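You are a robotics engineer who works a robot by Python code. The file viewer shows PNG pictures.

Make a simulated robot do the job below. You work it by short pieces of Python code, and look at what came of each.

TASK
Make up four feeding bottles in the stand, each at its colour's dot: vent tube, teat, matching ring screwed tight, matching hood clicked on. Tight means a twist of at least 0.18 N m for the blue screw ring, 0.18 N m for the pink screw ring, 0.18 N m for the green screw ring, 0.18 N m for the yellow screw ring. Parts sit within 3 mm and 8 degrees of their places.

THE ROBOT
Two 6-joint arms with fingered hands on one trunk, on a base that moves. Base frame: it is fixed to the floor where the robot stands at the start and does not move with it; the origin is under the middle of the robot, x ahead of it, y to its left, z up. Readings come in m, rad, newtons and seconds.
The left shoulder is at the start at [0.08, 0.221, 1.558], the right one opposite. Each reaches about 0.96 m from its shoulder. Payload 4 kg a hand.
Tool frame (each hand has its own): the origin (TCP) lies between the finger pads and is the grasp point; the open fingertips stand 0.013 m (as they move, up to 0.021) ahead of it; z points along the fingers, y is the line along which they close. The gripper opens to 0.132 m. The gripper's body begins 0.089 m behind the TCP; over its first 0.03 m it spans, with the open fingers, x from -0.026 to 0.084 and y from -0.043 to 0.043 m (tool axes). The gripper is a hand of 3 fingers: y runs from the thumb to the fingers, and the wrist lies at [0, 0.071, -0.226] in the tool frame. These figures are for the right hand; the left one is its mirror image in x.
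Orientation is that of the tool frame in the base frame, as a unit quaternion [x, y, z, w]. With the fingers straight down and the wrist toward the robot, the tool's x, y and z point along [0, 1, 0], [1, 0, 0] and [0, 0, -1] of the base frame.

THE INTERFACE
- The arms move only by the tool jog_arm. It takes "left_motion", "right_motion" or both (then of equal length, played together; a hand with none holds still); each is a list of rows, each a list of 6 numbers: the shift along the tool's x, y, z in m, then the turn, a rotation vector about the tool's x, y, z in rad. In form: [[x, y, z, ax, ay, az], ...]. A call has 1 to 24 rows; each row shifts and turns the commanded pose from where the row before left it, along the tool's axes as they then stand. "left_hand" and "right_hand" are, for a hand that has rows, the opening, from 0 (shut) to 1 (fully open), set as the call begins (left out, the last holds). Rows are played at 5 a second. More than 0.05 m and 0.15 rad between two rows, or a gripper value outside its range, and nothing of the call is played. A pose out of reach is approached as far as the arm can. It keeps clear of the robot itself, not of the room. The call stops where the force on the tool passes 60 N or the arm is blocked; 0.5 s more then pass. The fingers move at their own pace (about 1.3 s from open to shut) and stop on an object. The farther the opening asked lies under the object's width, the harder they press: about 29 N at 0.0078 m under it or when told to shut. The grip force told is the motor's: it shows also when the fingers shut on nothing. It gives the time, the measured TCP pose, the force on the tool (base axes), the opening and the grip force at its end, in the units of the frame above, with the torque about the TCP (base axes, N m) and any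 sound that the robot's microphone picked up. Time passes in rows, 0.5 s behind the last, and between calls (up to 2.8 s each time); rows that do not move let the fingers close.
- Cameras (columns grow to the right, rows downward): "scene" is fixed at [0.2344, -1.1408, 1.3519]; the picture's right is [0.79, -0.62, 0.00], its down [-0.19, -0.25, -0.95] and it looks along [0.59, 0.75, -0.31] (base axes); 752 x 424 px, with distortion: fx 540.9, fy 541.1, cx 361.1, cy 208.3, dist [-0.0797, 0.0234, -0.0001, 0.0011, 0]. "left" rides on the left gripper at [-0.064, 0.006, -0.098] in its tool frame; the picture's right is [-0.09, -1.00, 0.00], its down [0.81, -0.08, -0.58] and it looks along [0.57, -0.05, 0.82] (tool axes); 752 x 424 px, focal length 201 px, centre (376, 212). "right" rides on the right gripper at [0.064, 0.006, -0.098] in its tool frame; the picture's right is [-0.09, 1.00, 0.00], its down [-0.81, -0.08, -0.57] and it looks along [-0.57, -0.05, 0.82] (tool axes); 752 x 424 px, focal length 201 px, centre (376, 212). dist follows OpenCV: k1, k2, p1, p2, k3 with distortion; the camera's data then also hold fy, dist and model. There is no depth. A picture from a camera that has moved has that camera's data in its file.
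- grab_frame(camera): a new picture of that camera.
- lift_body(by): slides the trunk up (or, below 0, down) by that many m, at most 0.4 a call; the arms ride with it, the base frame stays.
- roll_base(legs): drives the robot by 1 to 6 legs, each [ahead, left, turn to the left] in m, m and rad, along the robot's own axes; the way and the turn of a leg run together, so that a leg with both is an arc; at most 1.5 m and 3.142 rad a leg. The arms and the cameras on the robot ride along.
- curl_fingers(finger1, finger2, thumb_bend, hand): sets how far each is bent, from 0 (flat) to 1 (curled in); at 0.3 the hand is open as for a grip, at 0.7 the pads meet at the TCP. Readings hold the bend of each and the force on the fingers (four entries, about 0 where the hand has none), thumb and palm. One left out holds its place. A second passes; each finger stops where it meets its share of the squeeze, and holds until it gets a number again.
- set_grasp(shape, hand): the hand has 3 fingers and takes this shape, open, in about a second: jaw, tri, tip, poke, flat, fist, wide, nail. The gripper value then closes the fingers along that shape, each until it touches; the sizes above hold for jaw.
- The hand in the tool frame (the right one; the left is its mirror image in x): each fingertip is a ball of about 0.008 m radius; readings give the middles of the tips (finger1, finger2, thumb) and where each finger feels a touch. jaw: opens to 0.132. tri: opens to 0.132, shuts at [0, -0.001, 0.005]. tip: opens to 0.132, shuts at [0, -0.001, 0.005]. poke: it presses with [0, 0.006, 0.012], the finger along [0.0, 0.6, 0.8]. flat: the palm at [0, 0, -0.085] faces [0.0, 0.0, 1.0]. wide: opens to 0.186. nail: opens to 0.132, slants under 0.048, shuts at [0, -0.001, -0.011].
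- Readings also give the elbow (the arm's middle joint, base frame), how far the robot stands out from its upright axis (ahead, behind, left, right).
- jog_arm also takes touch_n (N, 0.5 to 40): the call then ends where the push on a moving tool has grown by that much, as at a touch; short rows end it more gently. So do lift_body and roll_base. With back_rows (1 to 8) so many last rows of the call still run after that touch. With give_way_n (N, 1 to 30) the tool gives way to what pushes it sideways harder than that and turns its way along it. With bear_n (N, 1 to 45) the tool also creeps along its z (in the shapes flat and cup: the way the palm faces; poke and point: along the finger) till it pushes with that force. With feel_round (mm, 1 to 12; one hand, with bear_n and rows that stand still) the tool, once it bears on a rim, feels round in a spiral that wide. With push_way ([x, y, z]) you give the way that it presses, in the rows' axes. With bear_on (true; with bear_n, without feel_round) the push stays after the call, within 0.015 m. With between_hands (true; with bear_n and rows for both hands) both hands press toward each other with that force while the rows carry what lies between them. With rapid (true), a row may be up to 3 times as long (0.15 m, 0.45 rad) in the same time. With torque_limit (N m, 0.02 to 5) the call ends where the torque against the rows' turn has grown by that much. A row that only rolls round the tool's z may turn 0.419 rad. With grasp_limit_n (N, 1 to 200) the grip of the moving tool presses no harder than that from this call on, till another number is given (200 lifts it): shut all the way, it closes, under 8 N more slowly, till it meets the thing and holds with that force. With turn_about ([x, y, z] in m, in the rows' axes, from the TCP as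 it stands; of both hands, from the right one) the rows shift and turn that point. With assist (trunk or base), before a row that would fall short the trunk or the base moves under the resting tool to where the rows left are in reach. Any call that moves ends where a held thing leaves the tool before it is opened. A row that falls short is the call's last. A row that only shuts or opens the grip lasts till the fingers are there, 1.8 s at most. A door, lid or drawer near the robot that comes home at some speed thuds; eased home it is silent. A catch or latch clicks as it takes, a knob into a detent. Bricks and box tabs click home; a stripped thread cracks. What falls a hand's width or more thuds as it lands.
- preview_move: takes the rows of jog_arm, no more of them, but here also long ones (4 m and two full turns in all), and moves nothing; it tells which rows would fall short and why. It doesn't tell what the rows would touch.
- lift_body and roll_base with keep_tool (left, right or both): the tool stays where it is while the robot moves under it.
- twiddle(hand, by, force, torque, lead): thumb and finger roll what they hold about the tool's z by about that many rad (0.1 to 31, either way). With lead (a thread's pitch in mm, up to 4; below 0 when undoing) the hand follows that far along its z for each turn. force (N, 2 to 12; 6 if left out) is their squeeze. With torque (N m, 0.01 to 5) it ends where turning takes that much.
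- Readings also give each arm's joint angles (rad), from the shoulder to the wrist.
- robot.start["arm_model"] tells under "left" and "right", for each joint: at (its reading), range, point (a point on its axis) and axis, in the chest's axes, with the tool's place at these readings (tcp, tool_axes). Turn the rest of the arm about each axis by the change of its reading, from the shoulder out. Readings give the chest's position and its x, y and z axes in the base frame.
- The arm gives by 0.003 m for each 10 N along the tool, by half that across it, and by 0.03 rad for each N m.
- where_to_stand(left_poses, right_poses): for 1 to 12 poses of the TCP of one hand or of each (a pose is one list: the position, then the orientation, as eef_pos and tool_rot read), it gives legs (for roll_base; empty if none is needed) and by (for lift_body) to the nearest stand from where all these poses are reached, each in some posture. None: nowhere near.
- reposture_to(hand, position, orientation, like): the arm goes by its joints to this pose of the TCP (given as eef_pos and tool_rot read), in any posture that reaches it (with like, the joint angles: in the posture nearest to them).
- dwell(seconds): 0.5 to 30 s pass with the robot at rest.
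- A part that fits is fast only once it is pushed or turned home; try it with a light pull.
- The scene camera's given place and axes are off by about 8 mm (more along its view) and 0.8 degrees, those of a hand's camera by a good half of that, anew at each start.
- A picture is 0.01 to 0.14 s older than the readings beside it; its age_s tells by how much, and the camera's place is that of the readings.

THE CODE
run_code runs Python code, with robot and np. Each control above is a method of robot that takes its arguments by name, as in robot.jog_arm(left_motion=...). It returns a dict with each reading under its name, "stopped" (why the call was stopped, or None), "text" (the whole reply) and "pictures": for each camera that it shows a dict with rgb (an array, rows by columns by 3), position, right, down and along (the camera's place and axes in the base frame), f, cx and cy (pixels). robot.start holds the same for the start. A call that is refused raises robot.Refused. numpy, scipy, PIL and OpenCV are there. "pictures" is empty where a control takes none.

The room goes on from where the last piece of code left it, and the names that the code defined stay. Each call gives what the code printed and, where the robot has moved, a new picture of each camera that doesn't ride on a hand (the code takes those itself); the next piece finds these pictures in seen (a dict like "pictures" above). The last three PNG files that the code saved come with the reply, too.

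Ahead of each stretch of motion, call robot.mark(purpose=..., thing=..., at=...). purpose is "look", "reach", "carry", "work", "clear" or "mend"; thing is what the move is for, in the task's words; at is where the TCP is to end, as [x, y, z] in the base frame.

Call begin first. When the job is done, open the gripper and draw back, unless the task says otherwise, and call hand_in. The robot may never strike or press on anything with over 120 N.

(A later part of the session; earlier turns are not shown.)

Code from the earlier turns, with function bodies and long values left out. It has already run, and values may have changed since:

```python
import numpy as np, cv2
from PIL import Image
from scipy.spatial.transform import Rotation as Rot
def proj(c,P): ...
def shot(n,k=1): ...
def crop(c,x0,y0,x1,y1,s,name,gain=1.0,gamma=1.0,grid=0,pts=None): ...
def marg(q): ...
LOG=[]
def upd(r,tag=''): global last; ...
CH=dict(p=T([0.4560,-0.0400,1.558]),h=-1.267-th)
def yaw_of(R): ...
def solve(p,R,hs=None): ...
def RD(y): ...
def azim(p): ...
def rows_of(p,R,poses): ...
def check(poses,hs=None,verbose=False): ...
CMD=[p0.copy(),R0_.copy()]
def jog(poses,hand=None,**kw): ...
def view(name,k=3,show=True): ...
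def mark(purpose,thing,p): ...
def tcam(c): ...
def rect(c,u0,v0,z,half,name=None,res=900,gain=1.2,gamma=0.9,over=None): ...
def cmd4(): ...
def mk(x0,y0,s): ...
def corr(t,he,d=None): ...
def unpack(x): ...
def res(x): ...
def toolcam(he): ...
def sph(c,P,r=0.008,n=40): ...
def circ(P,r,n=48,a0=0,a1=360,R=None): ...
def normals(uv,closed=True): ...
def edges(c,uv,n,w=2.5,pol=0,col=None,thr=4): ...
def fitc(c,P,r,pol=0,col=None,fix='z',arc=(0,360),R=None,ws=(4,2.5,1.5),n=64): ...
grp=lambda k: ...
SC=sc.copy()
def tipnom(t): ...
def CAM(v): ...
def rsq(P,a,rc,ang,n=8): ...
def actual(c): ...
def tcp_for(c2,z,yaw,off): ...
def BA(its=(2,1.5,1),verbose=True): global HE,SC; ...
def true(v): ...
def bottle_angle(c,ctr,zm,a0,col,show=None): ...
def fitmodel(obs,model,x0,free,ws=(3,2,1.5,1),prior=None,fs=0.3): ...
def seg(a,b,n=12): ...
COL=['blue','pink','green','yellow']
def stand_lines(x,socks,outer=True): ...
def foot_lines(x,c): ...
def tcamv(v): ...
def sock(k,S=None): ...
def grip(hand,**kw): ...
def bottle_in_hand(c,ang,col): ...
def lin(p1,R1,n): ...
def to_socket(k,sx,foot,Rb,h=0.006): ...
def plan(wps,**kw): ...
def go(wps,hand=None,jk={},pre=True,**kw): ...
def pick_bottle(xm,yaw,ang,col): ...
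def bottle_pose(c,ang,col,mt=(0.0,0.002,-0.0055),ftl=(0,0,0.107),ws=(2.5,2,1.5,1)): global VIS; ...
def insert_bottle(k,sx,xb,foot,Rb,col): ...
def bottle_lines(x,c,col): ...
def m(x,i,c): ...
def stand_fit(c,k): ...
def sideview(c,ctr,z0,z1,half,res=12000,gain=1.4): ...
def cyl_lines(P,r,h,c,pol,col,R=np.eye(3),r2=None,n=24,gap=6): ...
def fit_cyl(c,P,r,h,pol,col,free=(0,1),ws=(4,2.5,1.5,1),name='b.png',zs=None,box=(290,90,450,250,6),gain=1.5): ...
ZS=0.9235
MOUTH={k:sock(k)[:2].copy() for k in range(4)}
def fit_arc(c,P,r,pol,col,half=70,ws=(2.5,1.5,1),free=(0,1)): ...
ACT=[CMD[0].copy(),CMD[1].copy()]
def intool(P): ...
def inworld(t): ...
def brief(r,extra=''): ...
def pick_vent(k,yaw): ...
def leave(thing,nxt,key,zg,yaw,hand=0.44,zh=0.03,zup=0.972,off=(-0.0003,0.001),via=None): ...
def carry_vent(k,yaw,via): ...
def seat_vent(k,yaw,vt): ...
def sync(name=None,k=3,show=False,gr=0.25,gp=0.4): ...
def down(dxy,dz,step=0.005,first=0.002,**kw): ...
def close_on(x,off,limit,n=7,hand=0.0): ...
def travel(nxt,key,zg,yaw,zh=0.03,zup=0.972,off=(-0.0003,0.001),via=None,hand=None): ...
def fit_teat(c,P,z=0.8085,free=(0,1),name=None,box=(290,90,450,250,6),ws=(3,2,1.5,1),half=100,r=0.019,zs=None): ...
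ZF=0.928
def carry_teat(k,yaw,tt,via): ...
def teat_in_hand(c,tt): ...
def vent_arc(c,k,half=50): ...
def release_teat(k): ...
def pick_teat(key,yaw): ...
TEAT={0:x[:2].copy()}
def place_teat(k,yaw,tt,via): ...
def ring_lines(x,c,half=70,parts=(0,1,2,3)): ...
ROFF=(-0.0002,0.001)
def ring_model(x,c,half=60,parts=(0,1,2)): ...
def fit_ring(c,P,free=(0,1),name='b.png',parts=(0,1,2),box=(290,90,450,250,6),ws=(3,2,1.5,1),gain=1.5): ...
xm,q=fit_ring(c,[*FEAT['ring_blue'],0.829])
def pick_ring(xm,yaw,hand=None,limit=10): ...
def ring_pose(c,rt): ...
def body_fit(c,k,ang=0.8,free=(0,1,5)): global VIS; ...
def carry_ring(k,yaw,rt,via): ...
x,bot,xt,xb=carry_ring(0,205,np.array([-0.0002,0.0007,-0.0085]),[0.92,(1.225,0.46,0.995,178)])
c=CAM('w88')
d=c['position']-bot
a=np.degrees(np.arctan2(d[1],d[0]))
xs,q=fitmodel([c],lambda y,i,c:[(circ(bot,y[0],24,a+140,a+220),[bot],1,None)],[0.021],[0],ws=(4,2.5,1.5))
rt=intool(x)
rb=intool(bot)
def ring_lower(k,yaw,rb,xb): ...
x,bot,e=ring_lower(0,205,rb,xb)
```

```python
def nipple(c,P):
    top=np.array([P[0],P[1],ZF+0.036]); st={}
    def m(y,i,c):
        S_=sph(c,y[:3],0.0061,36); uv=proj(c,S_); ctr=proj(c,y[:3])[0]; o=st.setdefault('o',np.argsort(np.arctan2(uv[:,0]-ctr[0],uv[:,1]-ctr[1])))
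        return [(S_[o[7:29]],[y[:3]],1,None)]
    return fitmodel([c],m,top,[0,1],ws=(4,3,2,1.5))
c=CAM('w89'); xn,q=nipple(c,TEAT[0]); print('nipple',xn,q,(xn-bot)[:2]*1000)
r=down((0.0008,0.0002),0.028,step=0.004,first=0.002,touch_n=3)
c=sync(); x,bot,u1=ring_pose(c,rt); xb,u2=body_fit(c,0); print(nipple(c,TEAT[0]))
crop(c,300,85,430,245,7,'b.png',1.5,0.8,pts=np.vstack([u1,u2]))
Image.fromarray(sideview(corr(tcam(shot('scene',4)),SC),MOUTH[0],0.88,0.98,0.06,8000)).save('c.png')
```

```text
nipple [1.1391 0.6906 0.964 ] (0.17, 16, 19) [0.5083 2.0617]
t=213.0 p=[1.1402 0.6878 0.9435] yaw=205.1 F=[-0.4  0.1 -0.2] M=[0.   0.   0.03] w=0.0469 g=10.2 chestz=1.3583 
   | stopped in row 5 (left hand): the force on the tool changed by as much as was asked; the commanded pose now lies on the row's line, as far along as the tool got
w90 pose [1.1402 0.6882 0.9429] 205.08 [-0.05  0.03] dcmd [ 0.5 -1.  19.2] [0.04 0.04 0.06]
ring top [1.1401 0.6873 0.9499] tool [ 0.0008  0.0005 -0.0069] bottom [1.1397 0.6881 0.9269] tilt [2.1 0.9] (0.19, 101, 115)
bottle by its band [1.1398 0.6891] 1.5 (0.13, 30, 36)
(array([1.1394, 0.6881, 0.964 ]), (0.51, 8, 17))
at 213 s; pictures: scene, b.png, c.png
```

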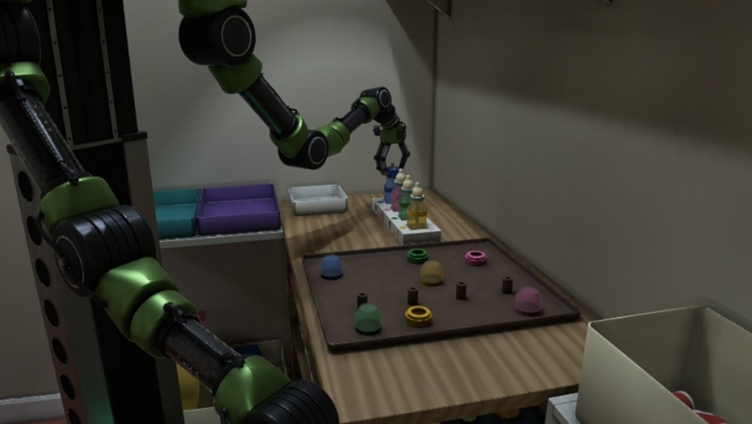

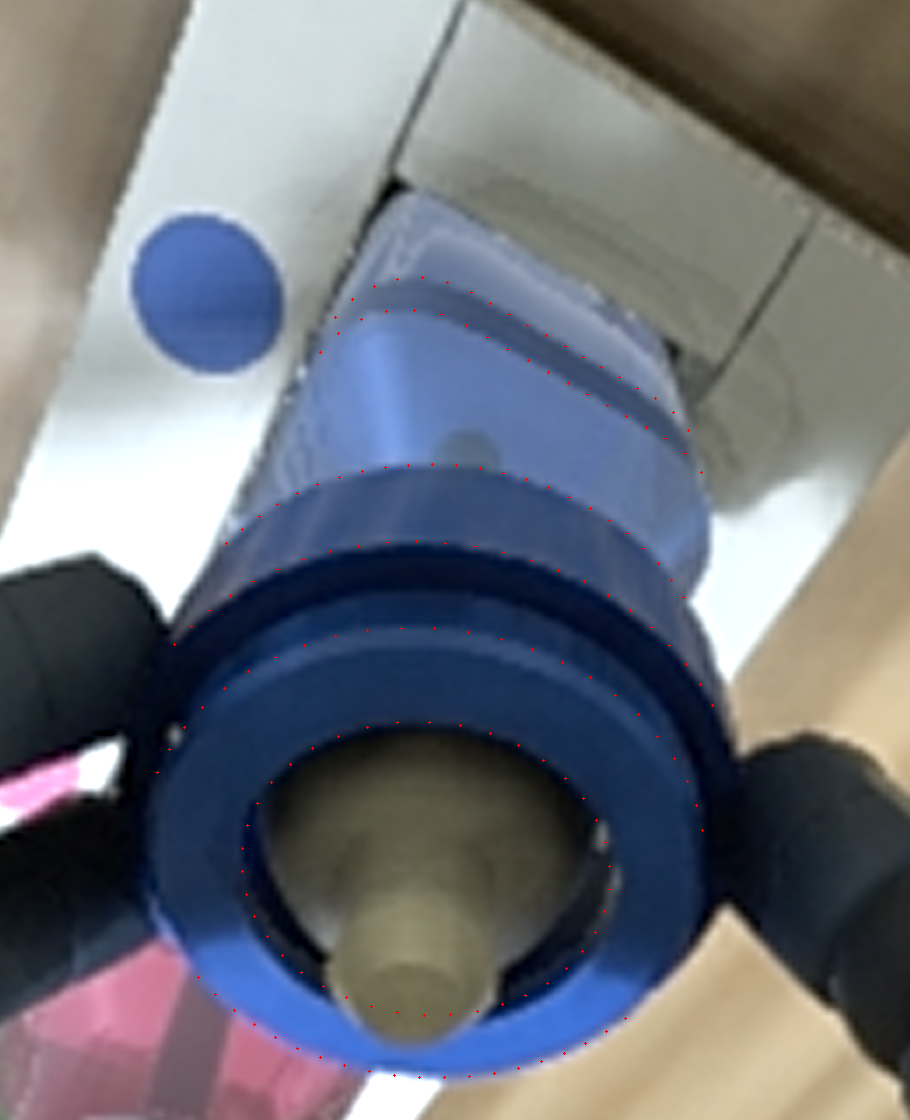

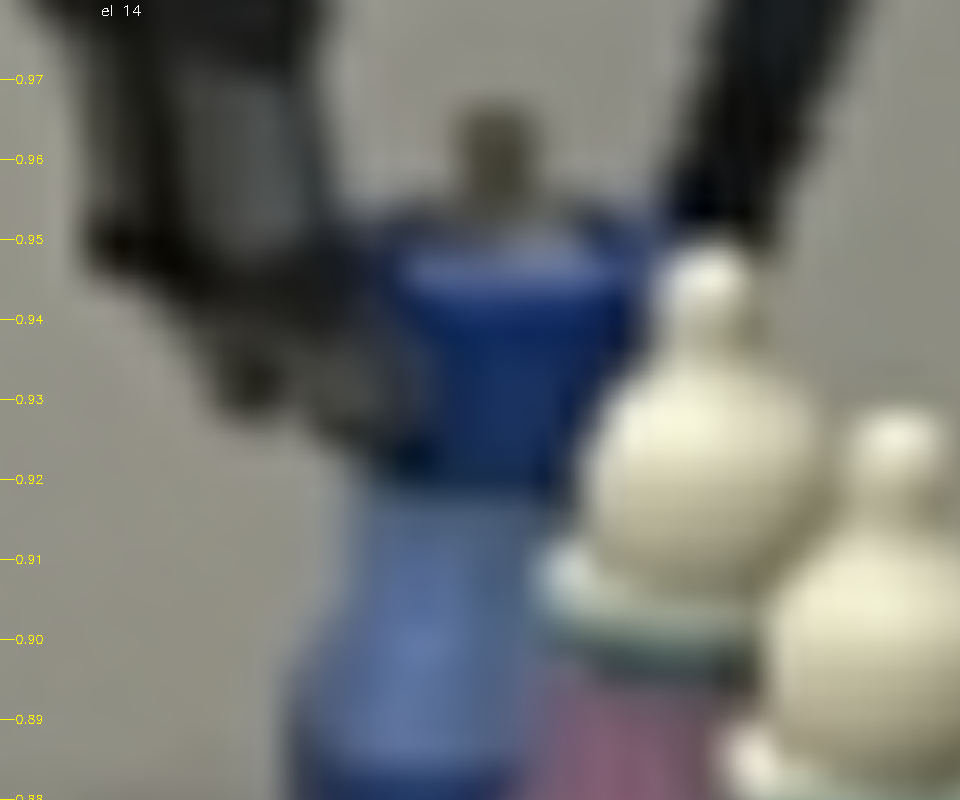

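```python
def ring_down(x,bot,dxy,dz,lev=0.8,step=0.003,**kw):
    dR=Rot.from_rotvec([-lev*x[3],-lev*x[4],0]).as_matrix(); R1=dR@CMD[1]
    p1=bot+dR@(ACT[0]-bot)+[dxy[0],dxy[1],0]; n=int(np.ceil(dz/step))
    return jog([(p1,R1)]*2+[(p1-[0,0,dz*(i+1)/n],R1) for i in range(n)],**kw)
r=ring_down(x,bot,(-0.0005,0.0019),0.018,touch_n=3)
c=sync(); x,bot,u1=ring_pose(c,intool(bot)*0+rt); xb,u2=body_fit(c,0)
crop(c,300,85,430,245,7,'b.png',1.5,0.8,pts=np.vstack([u1,u2]))
Image.fromarray(sideview(corr(tcam(shot('scene',4)),SC),MOUTH[0],0.88,0.98,0.06,8000)).save('c.png')
```

```text
t=214.9 p=[1.1378 0.6896 0.9383] yaw=205.2 F=[-0.9 -0.3  2.2] M=[-0.02  0.   -0.02] w=0.0473 g=10.0 chestz=1.3584 
   | stopped in row 7 (left hand): the force on the tool changed by as much as was asked; the commanded pose now lies on the row's line, as far along as the tool got
w91 pose [1.1382 0.6904 0.9378] 205.11 [ 0.64 -1.7 ] dcmd [-1.4 -0.2 12.9] [0.01 0.07 0.08]
ring top [1.1377 0.6896 0.945 ] tool [ 0.0007  0.0008 -0.0072] bottom [1.1379 0.6897 0.922 ] tilt [ 0.2 -0.5] (0.17, 101, 117)
bottle by its band [1.1397 0.6894] 1.7 (0.19, 31, 37)
at 215 s; pictures: scene, b.png, c.png
```

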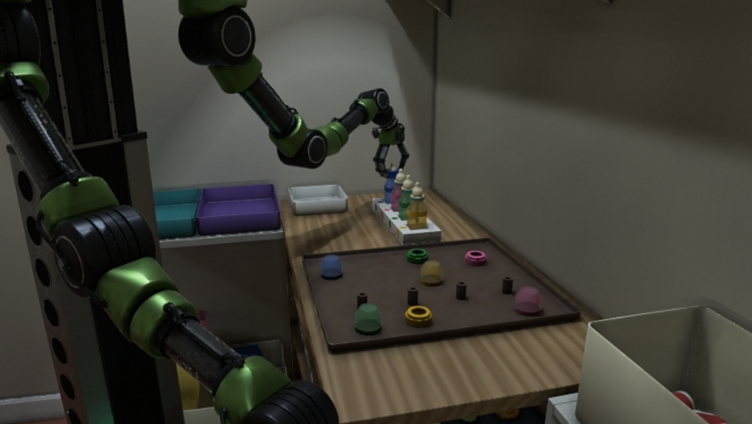

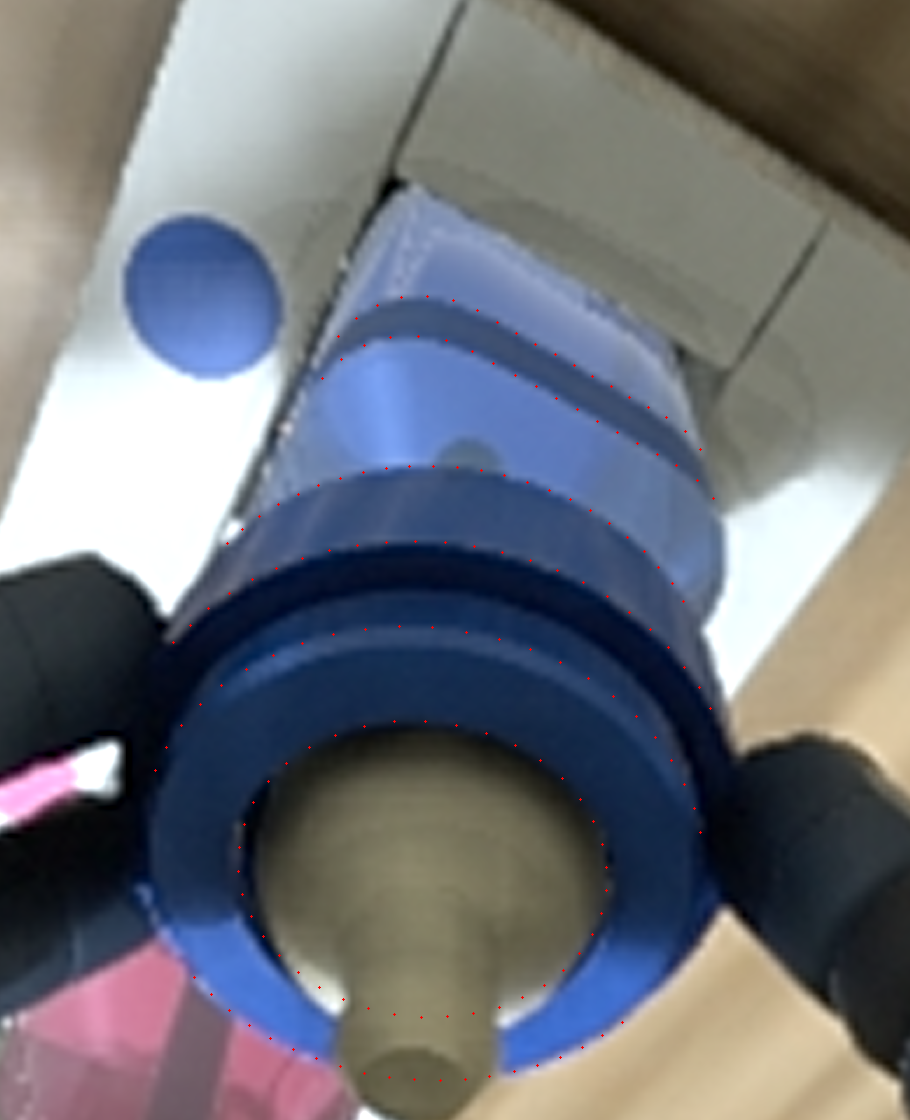

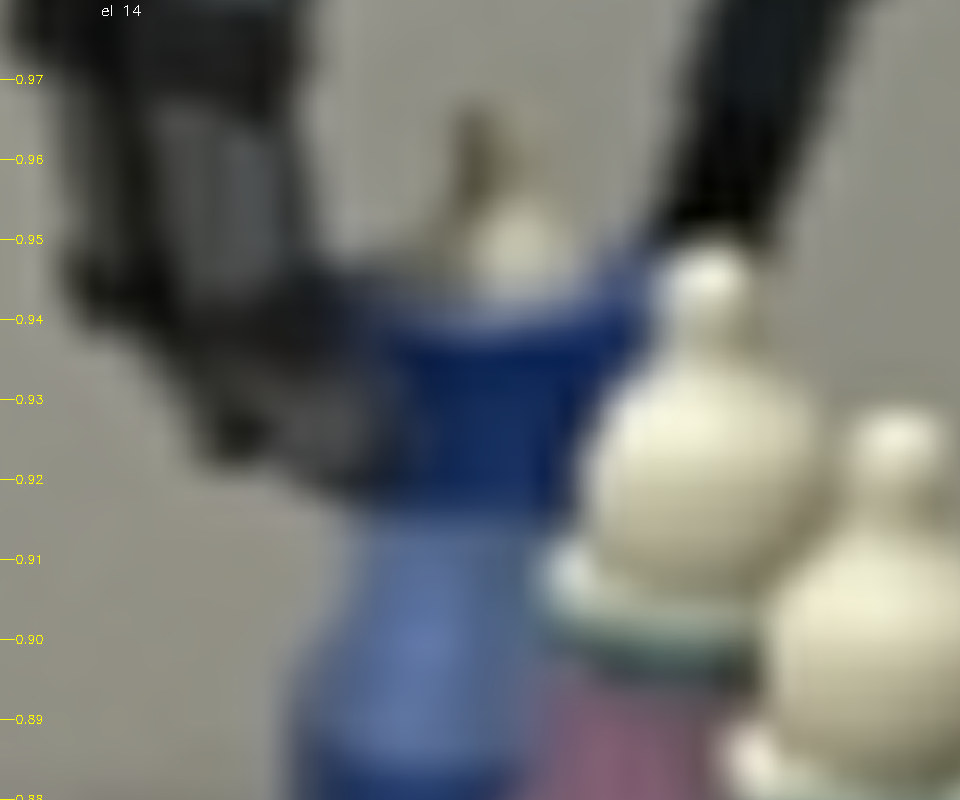

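```python
r=ring_down(x,bot,(0.0015,-0.0002),0.012,lev=0.5,step=0.002,touch_n=3)
c=sync(); x,bot,u1=ring_pose(c,intool(bot)*0+rt); xb,u2=body_fit(c,0)
crop(c,300,85,430,265,6,'b.png',1.5,0.8,pts=np.vstack([u1,u2]))
Image.fromarray(sideview(corr(tcam(shot('scene',4)),SC),MOUTH[0],0.88,0.98,0.06,8000)).save('c.png')
```

```text
t=216.4 p=[1.1407 0.6908 0.9377] yaw=205.2 F=[-0.5  0.2  2.7] M=[-0.01 -0.03  0.01] w=0.0473 g=10.2 chestz=1.3583 
   | stopped in row 5 (left hand): the force on the tool changed by as much as was asked; the commanded pose now lies on the row's line, as far along as the tool got
w92 pose [1.1405 0.6908 0.9371] 205.14 [ 0.6  -1.75] dcmd [ 0.8  0.6 11.2] [ 0.04 -0.17  0.09]
ring top [1.1399 0.69   0.9443] tool [ 0.0007  0.0009 -0.0072] bottom [1.1402 0.6901 0.9213] tilt [ 0.1 -0.7] (0.13, 98, 118)
bottle by its band [1.1415 0.6898] 2.3 (0.17, 30, 36)
at 216 s; pictures: scene, b.png, c.png
```

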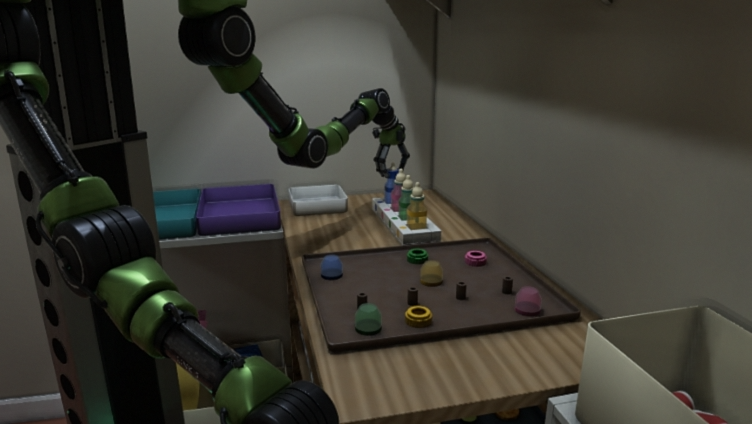

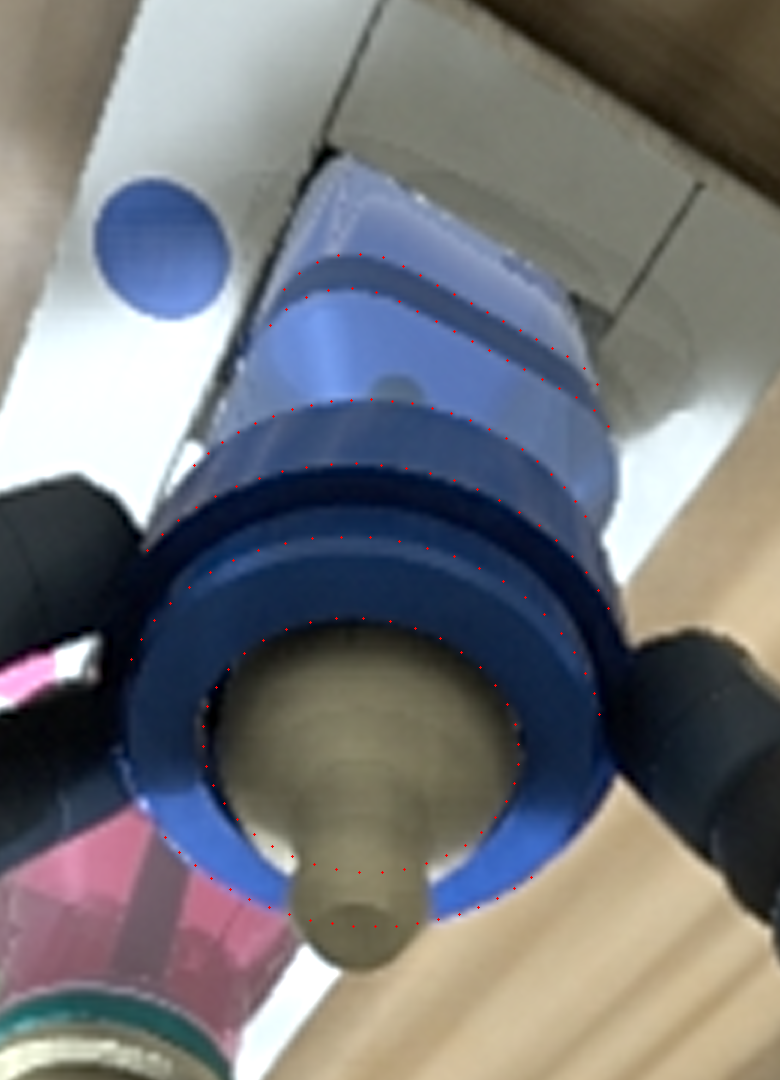

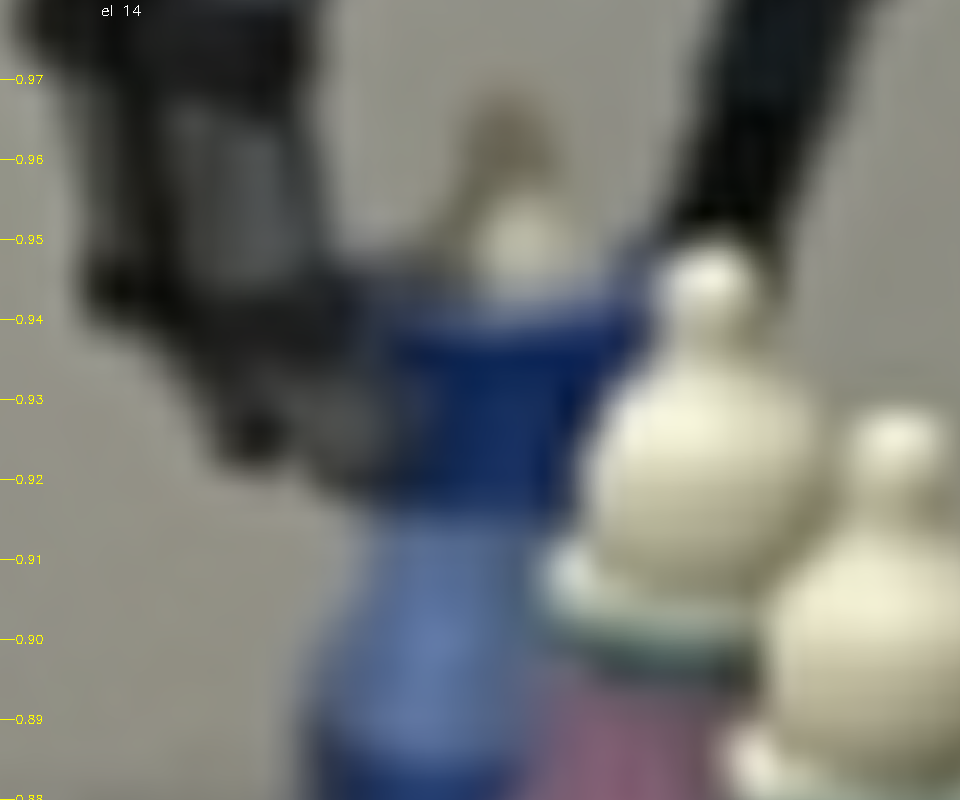

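```python
mark('mend','blue screw ring caught on the neck',(*CMD[0][:2],0.93))
r=jog([(ACT[0]+[-0.0003,-0.0003,0.0025],CMD[1].copy())])
c=sync(); x,bot,u1=ring_pose(c,np.array([0.0007,0.0008,-0.0072])); xb,u2=body_fit(c,0)
crop(c,300,85,430,265,6,'b.png',1.5,0.8,pts=np.vstack([u1,u2]))
```

```text
t=217.2 p=[1.1387 0.6904 0.9403] yaw=205.2 F=[-0.1 -0.2  0. ] M=[-0.04  0.01  0.  ] w=0.0473 g=10.1 chestz=1.3584 
w93 pose [1.1391 0.6903 0.9399] 205.14 [ 0.5  -1.75] dcmd [-1.1 -0.2  0.3] [ 0.03 -0.03  0.07]
ring top [1.1387 0.6895 0.9468] tool [ 0.0007  0.0008 -0.0069] bottom [1.1387 0.6896 0.9238] tilt [ 0.2 -0.2] (0.16, 100, 120)
bottle by its band [1.1385 0.6891] 1.7 (0.19, 31, 37)
at 217 s; pictures: scene, b.png
```

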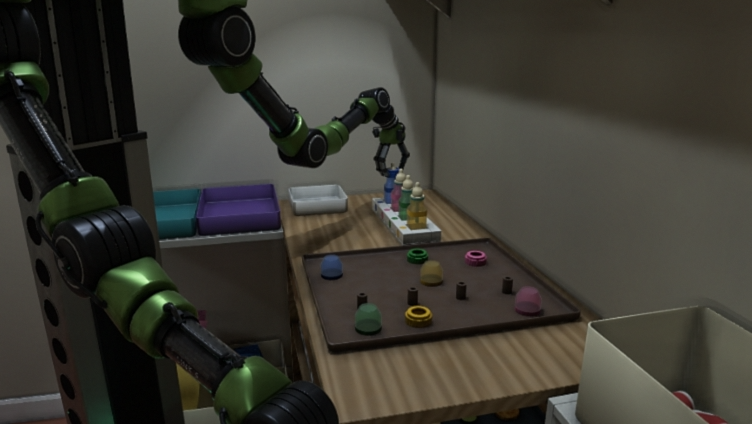

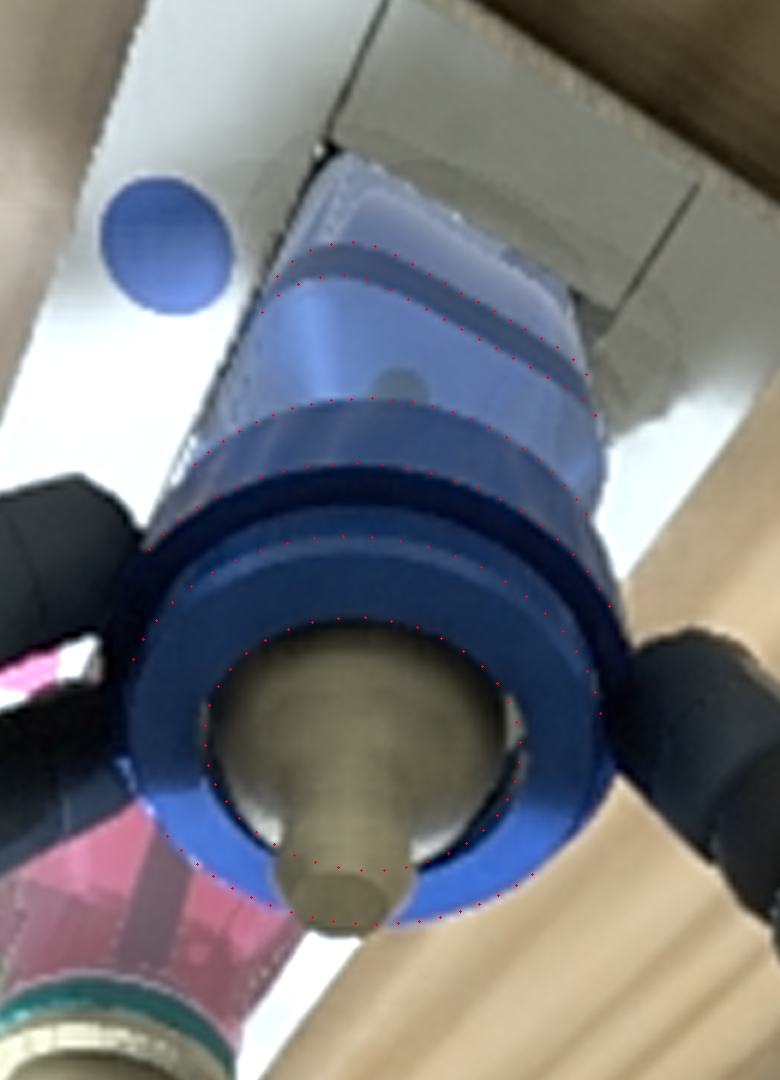

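```python
import inspect
c=sync(show=True); x,bot,u1=ring_pose(c,np.array([0.0007,0.0008,-0.007])); xb,u2=body_fit(c,0)
crop(c,280,70,450,260,6,'b.png',1.3,0.85)
```

```text
w94 pose [1.1391 0.6903 0.9399] 205.14 [ 0.5  -1.75] dcmd [-0.7 -0.1  0.2] [ 0.02 -0.02  0.05]
ring top [1.1387 0.6895 0.9468] tool [ 0.0007  0.0008 -0.0069] bottom [1.1387 0.6896 0.9238] tilt [ 0.2 -0.2] (0.16, 96, 118)
bottle by its band [1.1385 0.6891] 1.7 (0.19, 31, 37)
at 217 s; pictures: a.png, b.png
```

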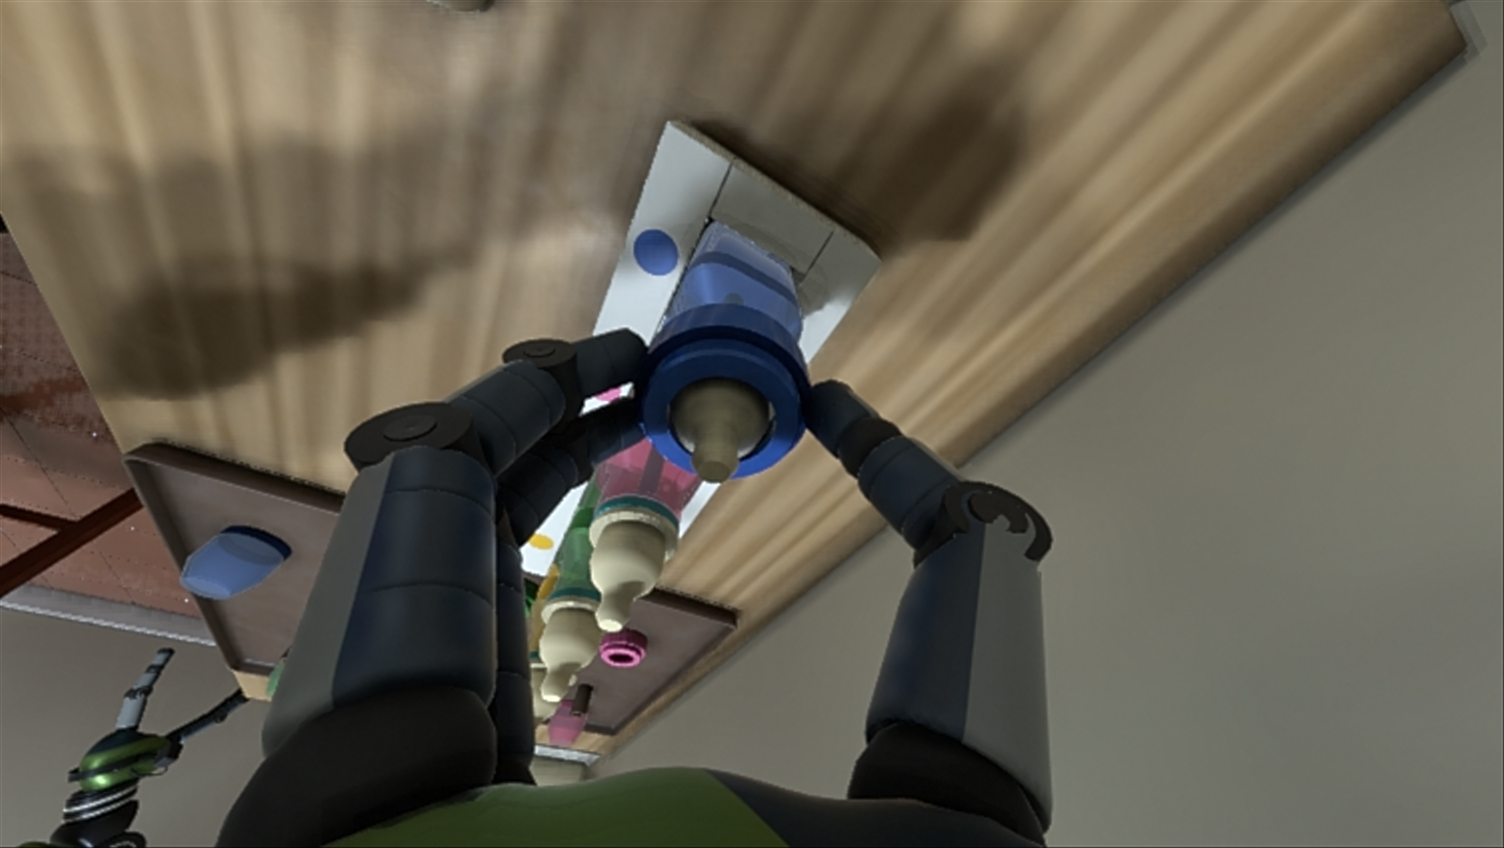

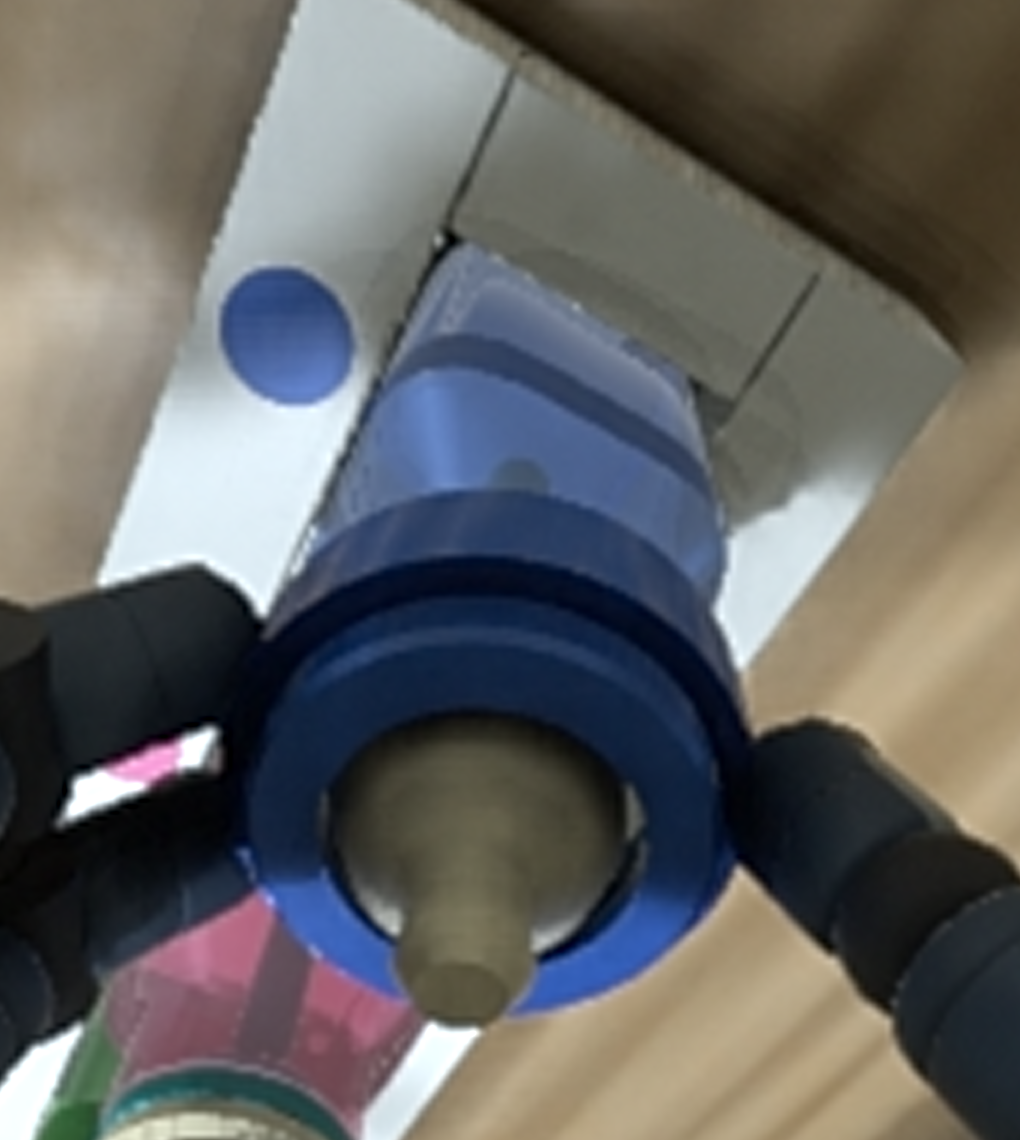

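```python
mark('carry','blue screw ring onto its bottle',(1.1392,0.690,0.93))
r=ring_down(x,bot,(0.0003,-0.0003),0.012,lev=0,step=0.002,touch_n=3)
c=sync(); x,bot,u1=ring_pose(c,np.array([0.0007,0.0008,-0.007])); xb,u2=body_fit(c,0)
crop(c,280,70,450,260,6,'b.png',1.3,0.85)
```

```text
t=219.3 p=[1.1411 0.6901 0.9333] yaw=205.0 F=[-1.3  0.2  1.8] M=[-0.01  0.05 -0.02] w=0.0462 g=10.2 chestz=1.3584 
   | stopped in row 8 (left hand): the force on the tool changed by as much as was asked; the commanded pose now lies on the row's line, as far along as the tool got
w95 pose [1.1405 0.6906 0.9332] 204.96 [ 0.46 -1.69] dcmd [1.1 0.5 5.3] [ 0.08  0.02 -0.14]
ring top [1.1408 0.6902 0.94  ] tool [ 0.0007 -0.     -0.0068] bottom [1.1406 0.6901 0.917 ] tilt [-0.3  0.5] (0.21, 93, 114)
bottle by its band [1.1408 0.6896] 1.7 (0.24, 28, 37)
at 219 s; pictures: scene, b.png
```

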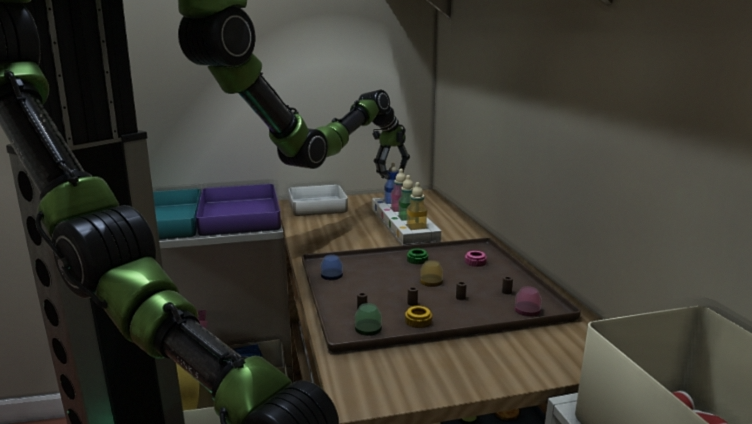

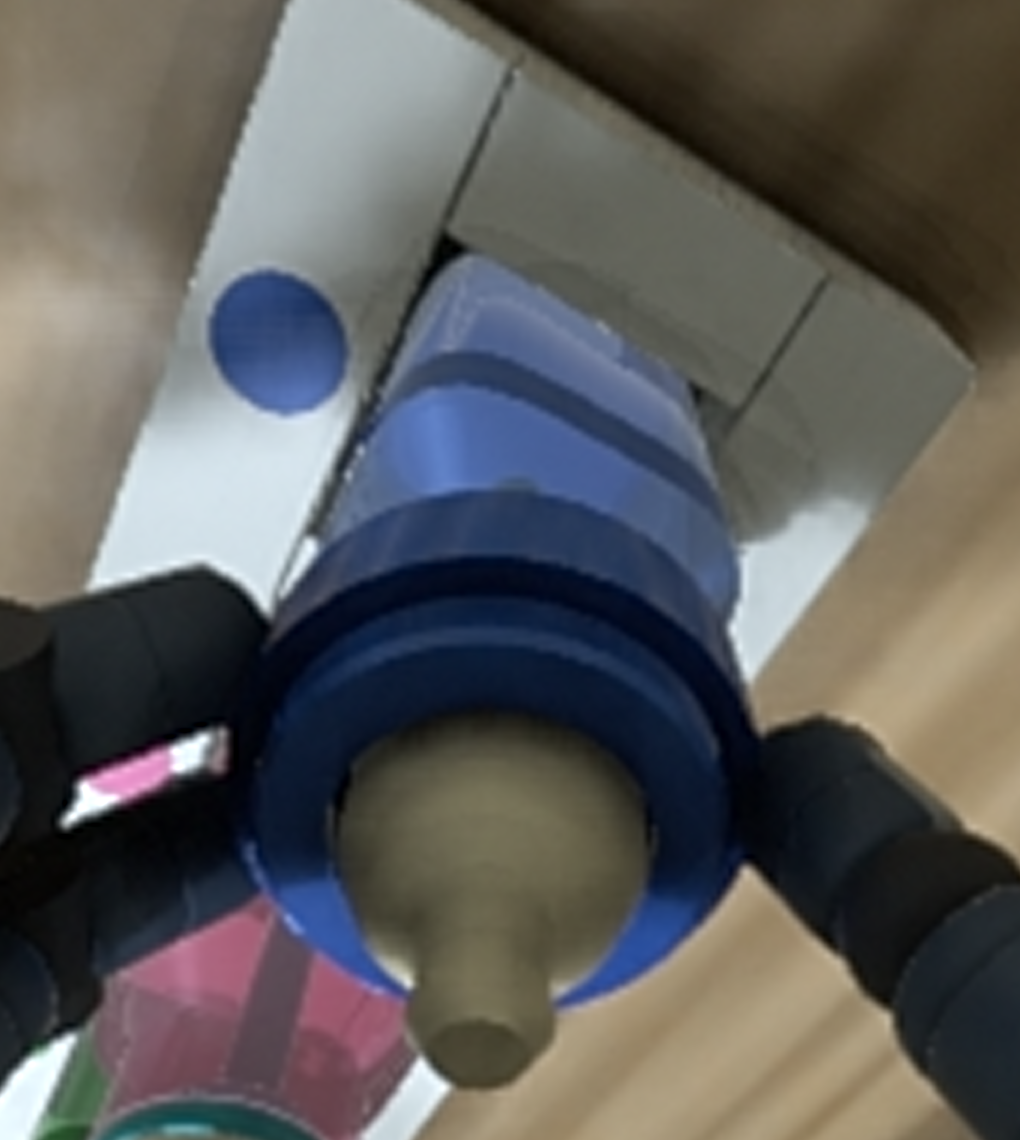

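```python
def turn_poses(ctr,dyaw,n,shift=(0,0,0)):
    p,R=CMD[0].copy(),CMD[1].copy(); c3=np.array([ctr[0],ctr[1],p[2]]); out=[]
    for i in range(n):
        t=(i+1)/n; Q=Rot.from_euler('z',dyaw*t,degrees=True).as_matrix()
        out.append((c3+Q@(p-c3)+np.array(shift)*t,Q@R))
    return out
CMD[0][:2]=ACT[0][:2]
ps=turn_poses(bot,-88,11,(-0.001,-0.0002,0)); print(check(ps)); print(robot.preview_move(left_motion=rows_of(CMD[0],CMD[1],ps))['text'])
mark('work','screw the blue ring tight',(1.1397,0.69,0.932))
r=jog(ps,bear_n=3,torque_limit=0.2)
c=sync(show=True); x,bot,u1=ring_pose(c,np.array([0.0007,0.0,-0.007]))
crop(c,280,70,450,260,6,'b.png',1.3,0.85,pts=u1)
```

```text
{'margin': np.float64(0.224), 'forearm_low': np.float64(1.09), 'dq': np.float64(0.16), 'n': 11}
every row is in reach
left fingertips at the last pose, as now bent (base frame): [[1.336, 0.162, 0.928], [1.312, 0.163, 0.929], [1.326, 0.1, 0.929]]
t=222.1 p=[1.1394 0.6894 0.9317] yaw=117.3 F=[ 0.6 -1.4  2.2] M=[-0.11 -0.1   0.02] w=0.0462 g=10.1 chestz=1.3584 
w96 pose [1.1396 0.6888 0.9315] 117.22 [-1.83 -0.91] dcmd [-0.5 -1.1 -1.7] [-0.37  0.1   0.15]
ring top [1.1395 0.6887 0.9391] tool [ 0.0005 -0.     -0.0076] bottom [1.1395 0.6886 0.9161] tilt [-0.4 -0. ] (0.18, 89, 116)
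at 222 s; pictures: scene, a.png, b.png
```

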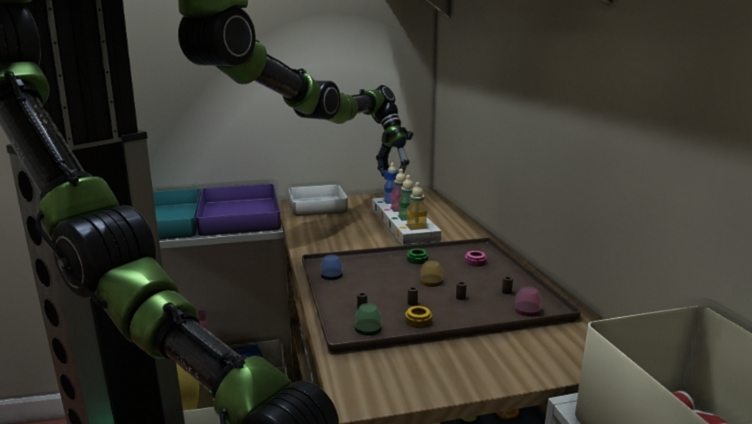

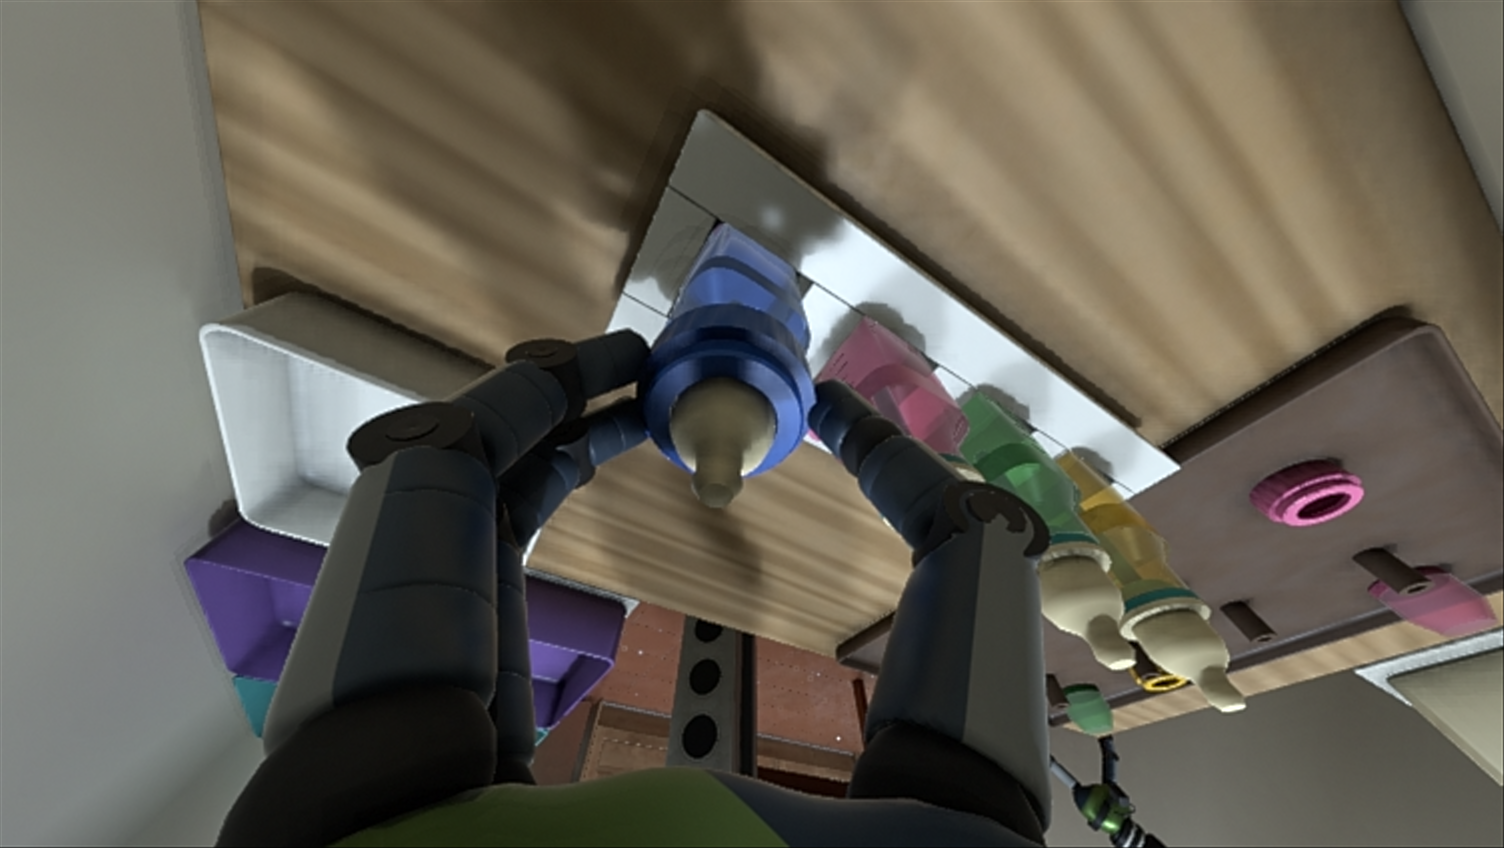

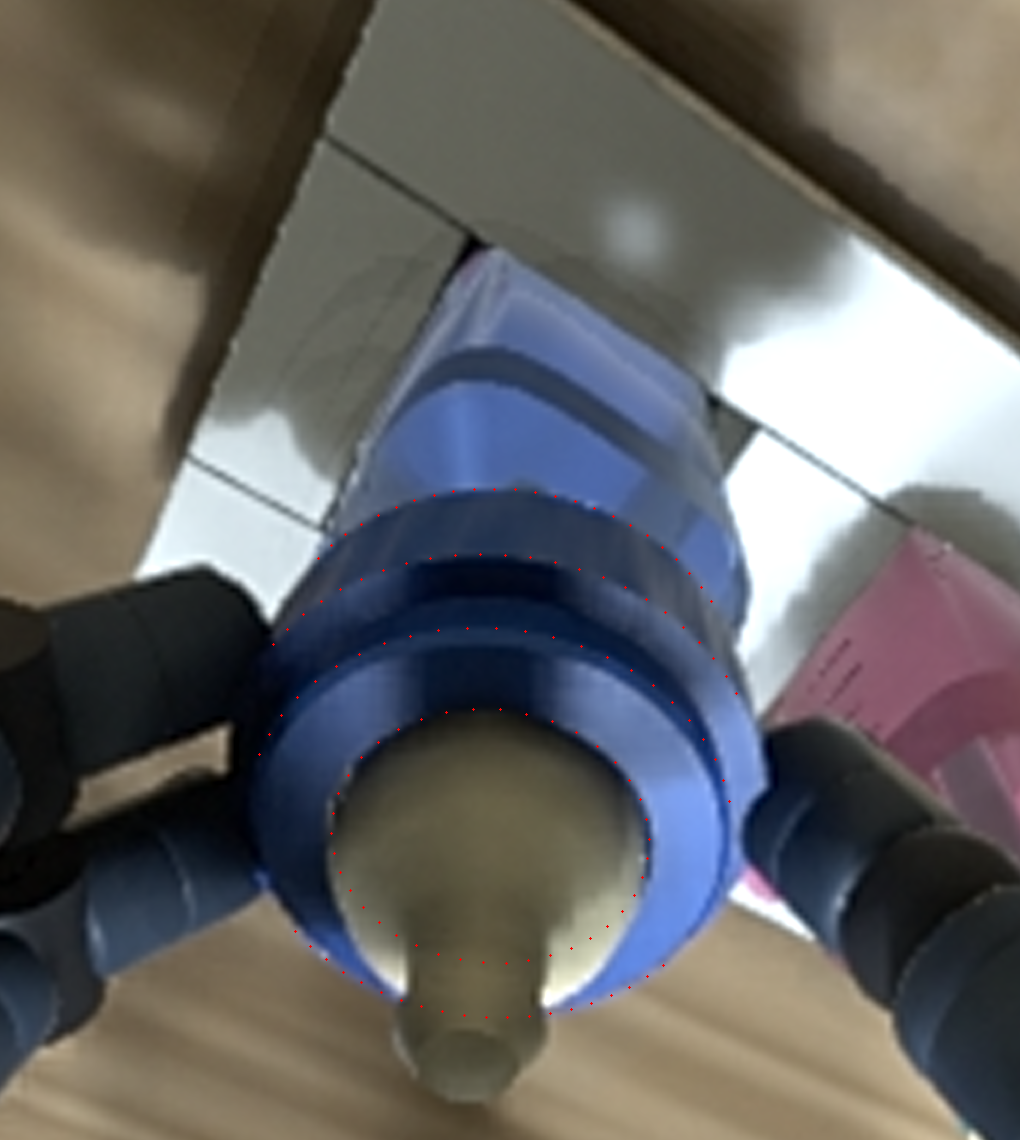

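```python
def jogr(poses,hand=None,**kw):
    rows=np.array(rows_of(CMD[0],CMD[1],poses)); rows[np.abs(rows)<1e-7]=0
    if hand is not None: kw['left_hand']=float(hand)
    r=upd(robot.jog_arm(left_motion=rows.tolist(),**kw),'jog')
    CMD[0],CMD[1]=np.array(poses[-1][0]),np.array(poses[-1][1]); LOG[-1][1]['cmd']=(CMD[0].copy(),CMD[1].copy())
    CH['p'][2]=r['chest position'][2]; brief(r); return r
def rolls(p,R,angs): return [(p.copy(),R@Rot.from_euler('z',a).as_matrix()) for a in angs]
def ease(n):
    w=np.ones(n); w[0]=0.7; w[-1]=0.7; return np.cumsum(w)/w.sum()
def wind_back(xy,ztop,yaw_hi,hand=0.46):
    y0=yaw_of(CMD[1]); y0=y0%360; p1=np.array([xy[0],xy[1],ztop-0.008]); R1=RD(y0)
    a=np.radians(yaw_hi-y0); n=int(np.ceil(a/0.36))+ (1 if a/0.36%1>0.4 else 0)
    ps=[(CMD[0].copy(),CMD[1].copy()),(p1,R1)]+rolls(p1,R1,-a*ease(n)); ck=check(ps); assert ck['margin']>0.02,ck
    return jogr(ps,hand=hand)
def stroke(yaw_lo,n=8,limit=8,tl=0.15,bear=2.5,wait=4):
    p,R=CMD[0].copy(),CMD[1].copy(); a=np.radians(yaw_of(R)%360-yaw_lo)
    ps=[(p,R)]*wait+rolls(p,R,a*ease(n)); ck=check(ps); assert ck['margin']>0.02,ck
    return jogr(ps,hand=0.0,grasp_limit_n=limit,torque_limit=tl,bear_n=bear)
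CMD[0][2]=ACT[0][2]
r=wind_back((1.1398,0.6893),0.9391,205)
c=sync(show=True); x,bot,u1=ring_pose(c,intool([1.1398,0.6893,0.9391])); xb,u2=body_fit(c,0,-3)
crop(c,280,70,450,260,6,'b.png',1.3,0.85,pts=np.vstack([u1,u2]))
```

```text
t=224.9 p=[1.1389 0.6896 0.9319] yaw=204.9 F=[0.5 0.2 0.2] M=[-0.01  0.03 -0.03] w=0.0603 g=0.1 chestz=1.3584 
w97 pose [1.1388 0.6894 0.9314] 204.84 [-0.04 -0.  ] dcmd [-1.   0.1  0.3] [-0.    0.04 -0.16]
ring top [1.1384 0.6881 0.9392] tool [ 0.001   0.001  -0.0078] bottom [1.1382 0.6883 0.9162] tilt [0.6 0.5] (0.19, 85, 107)
bottle by its band [1.1386 0.6882] -1.8 (0.19, 31, 38)
at 225 s; pictures: scene, a.png, b.png
```

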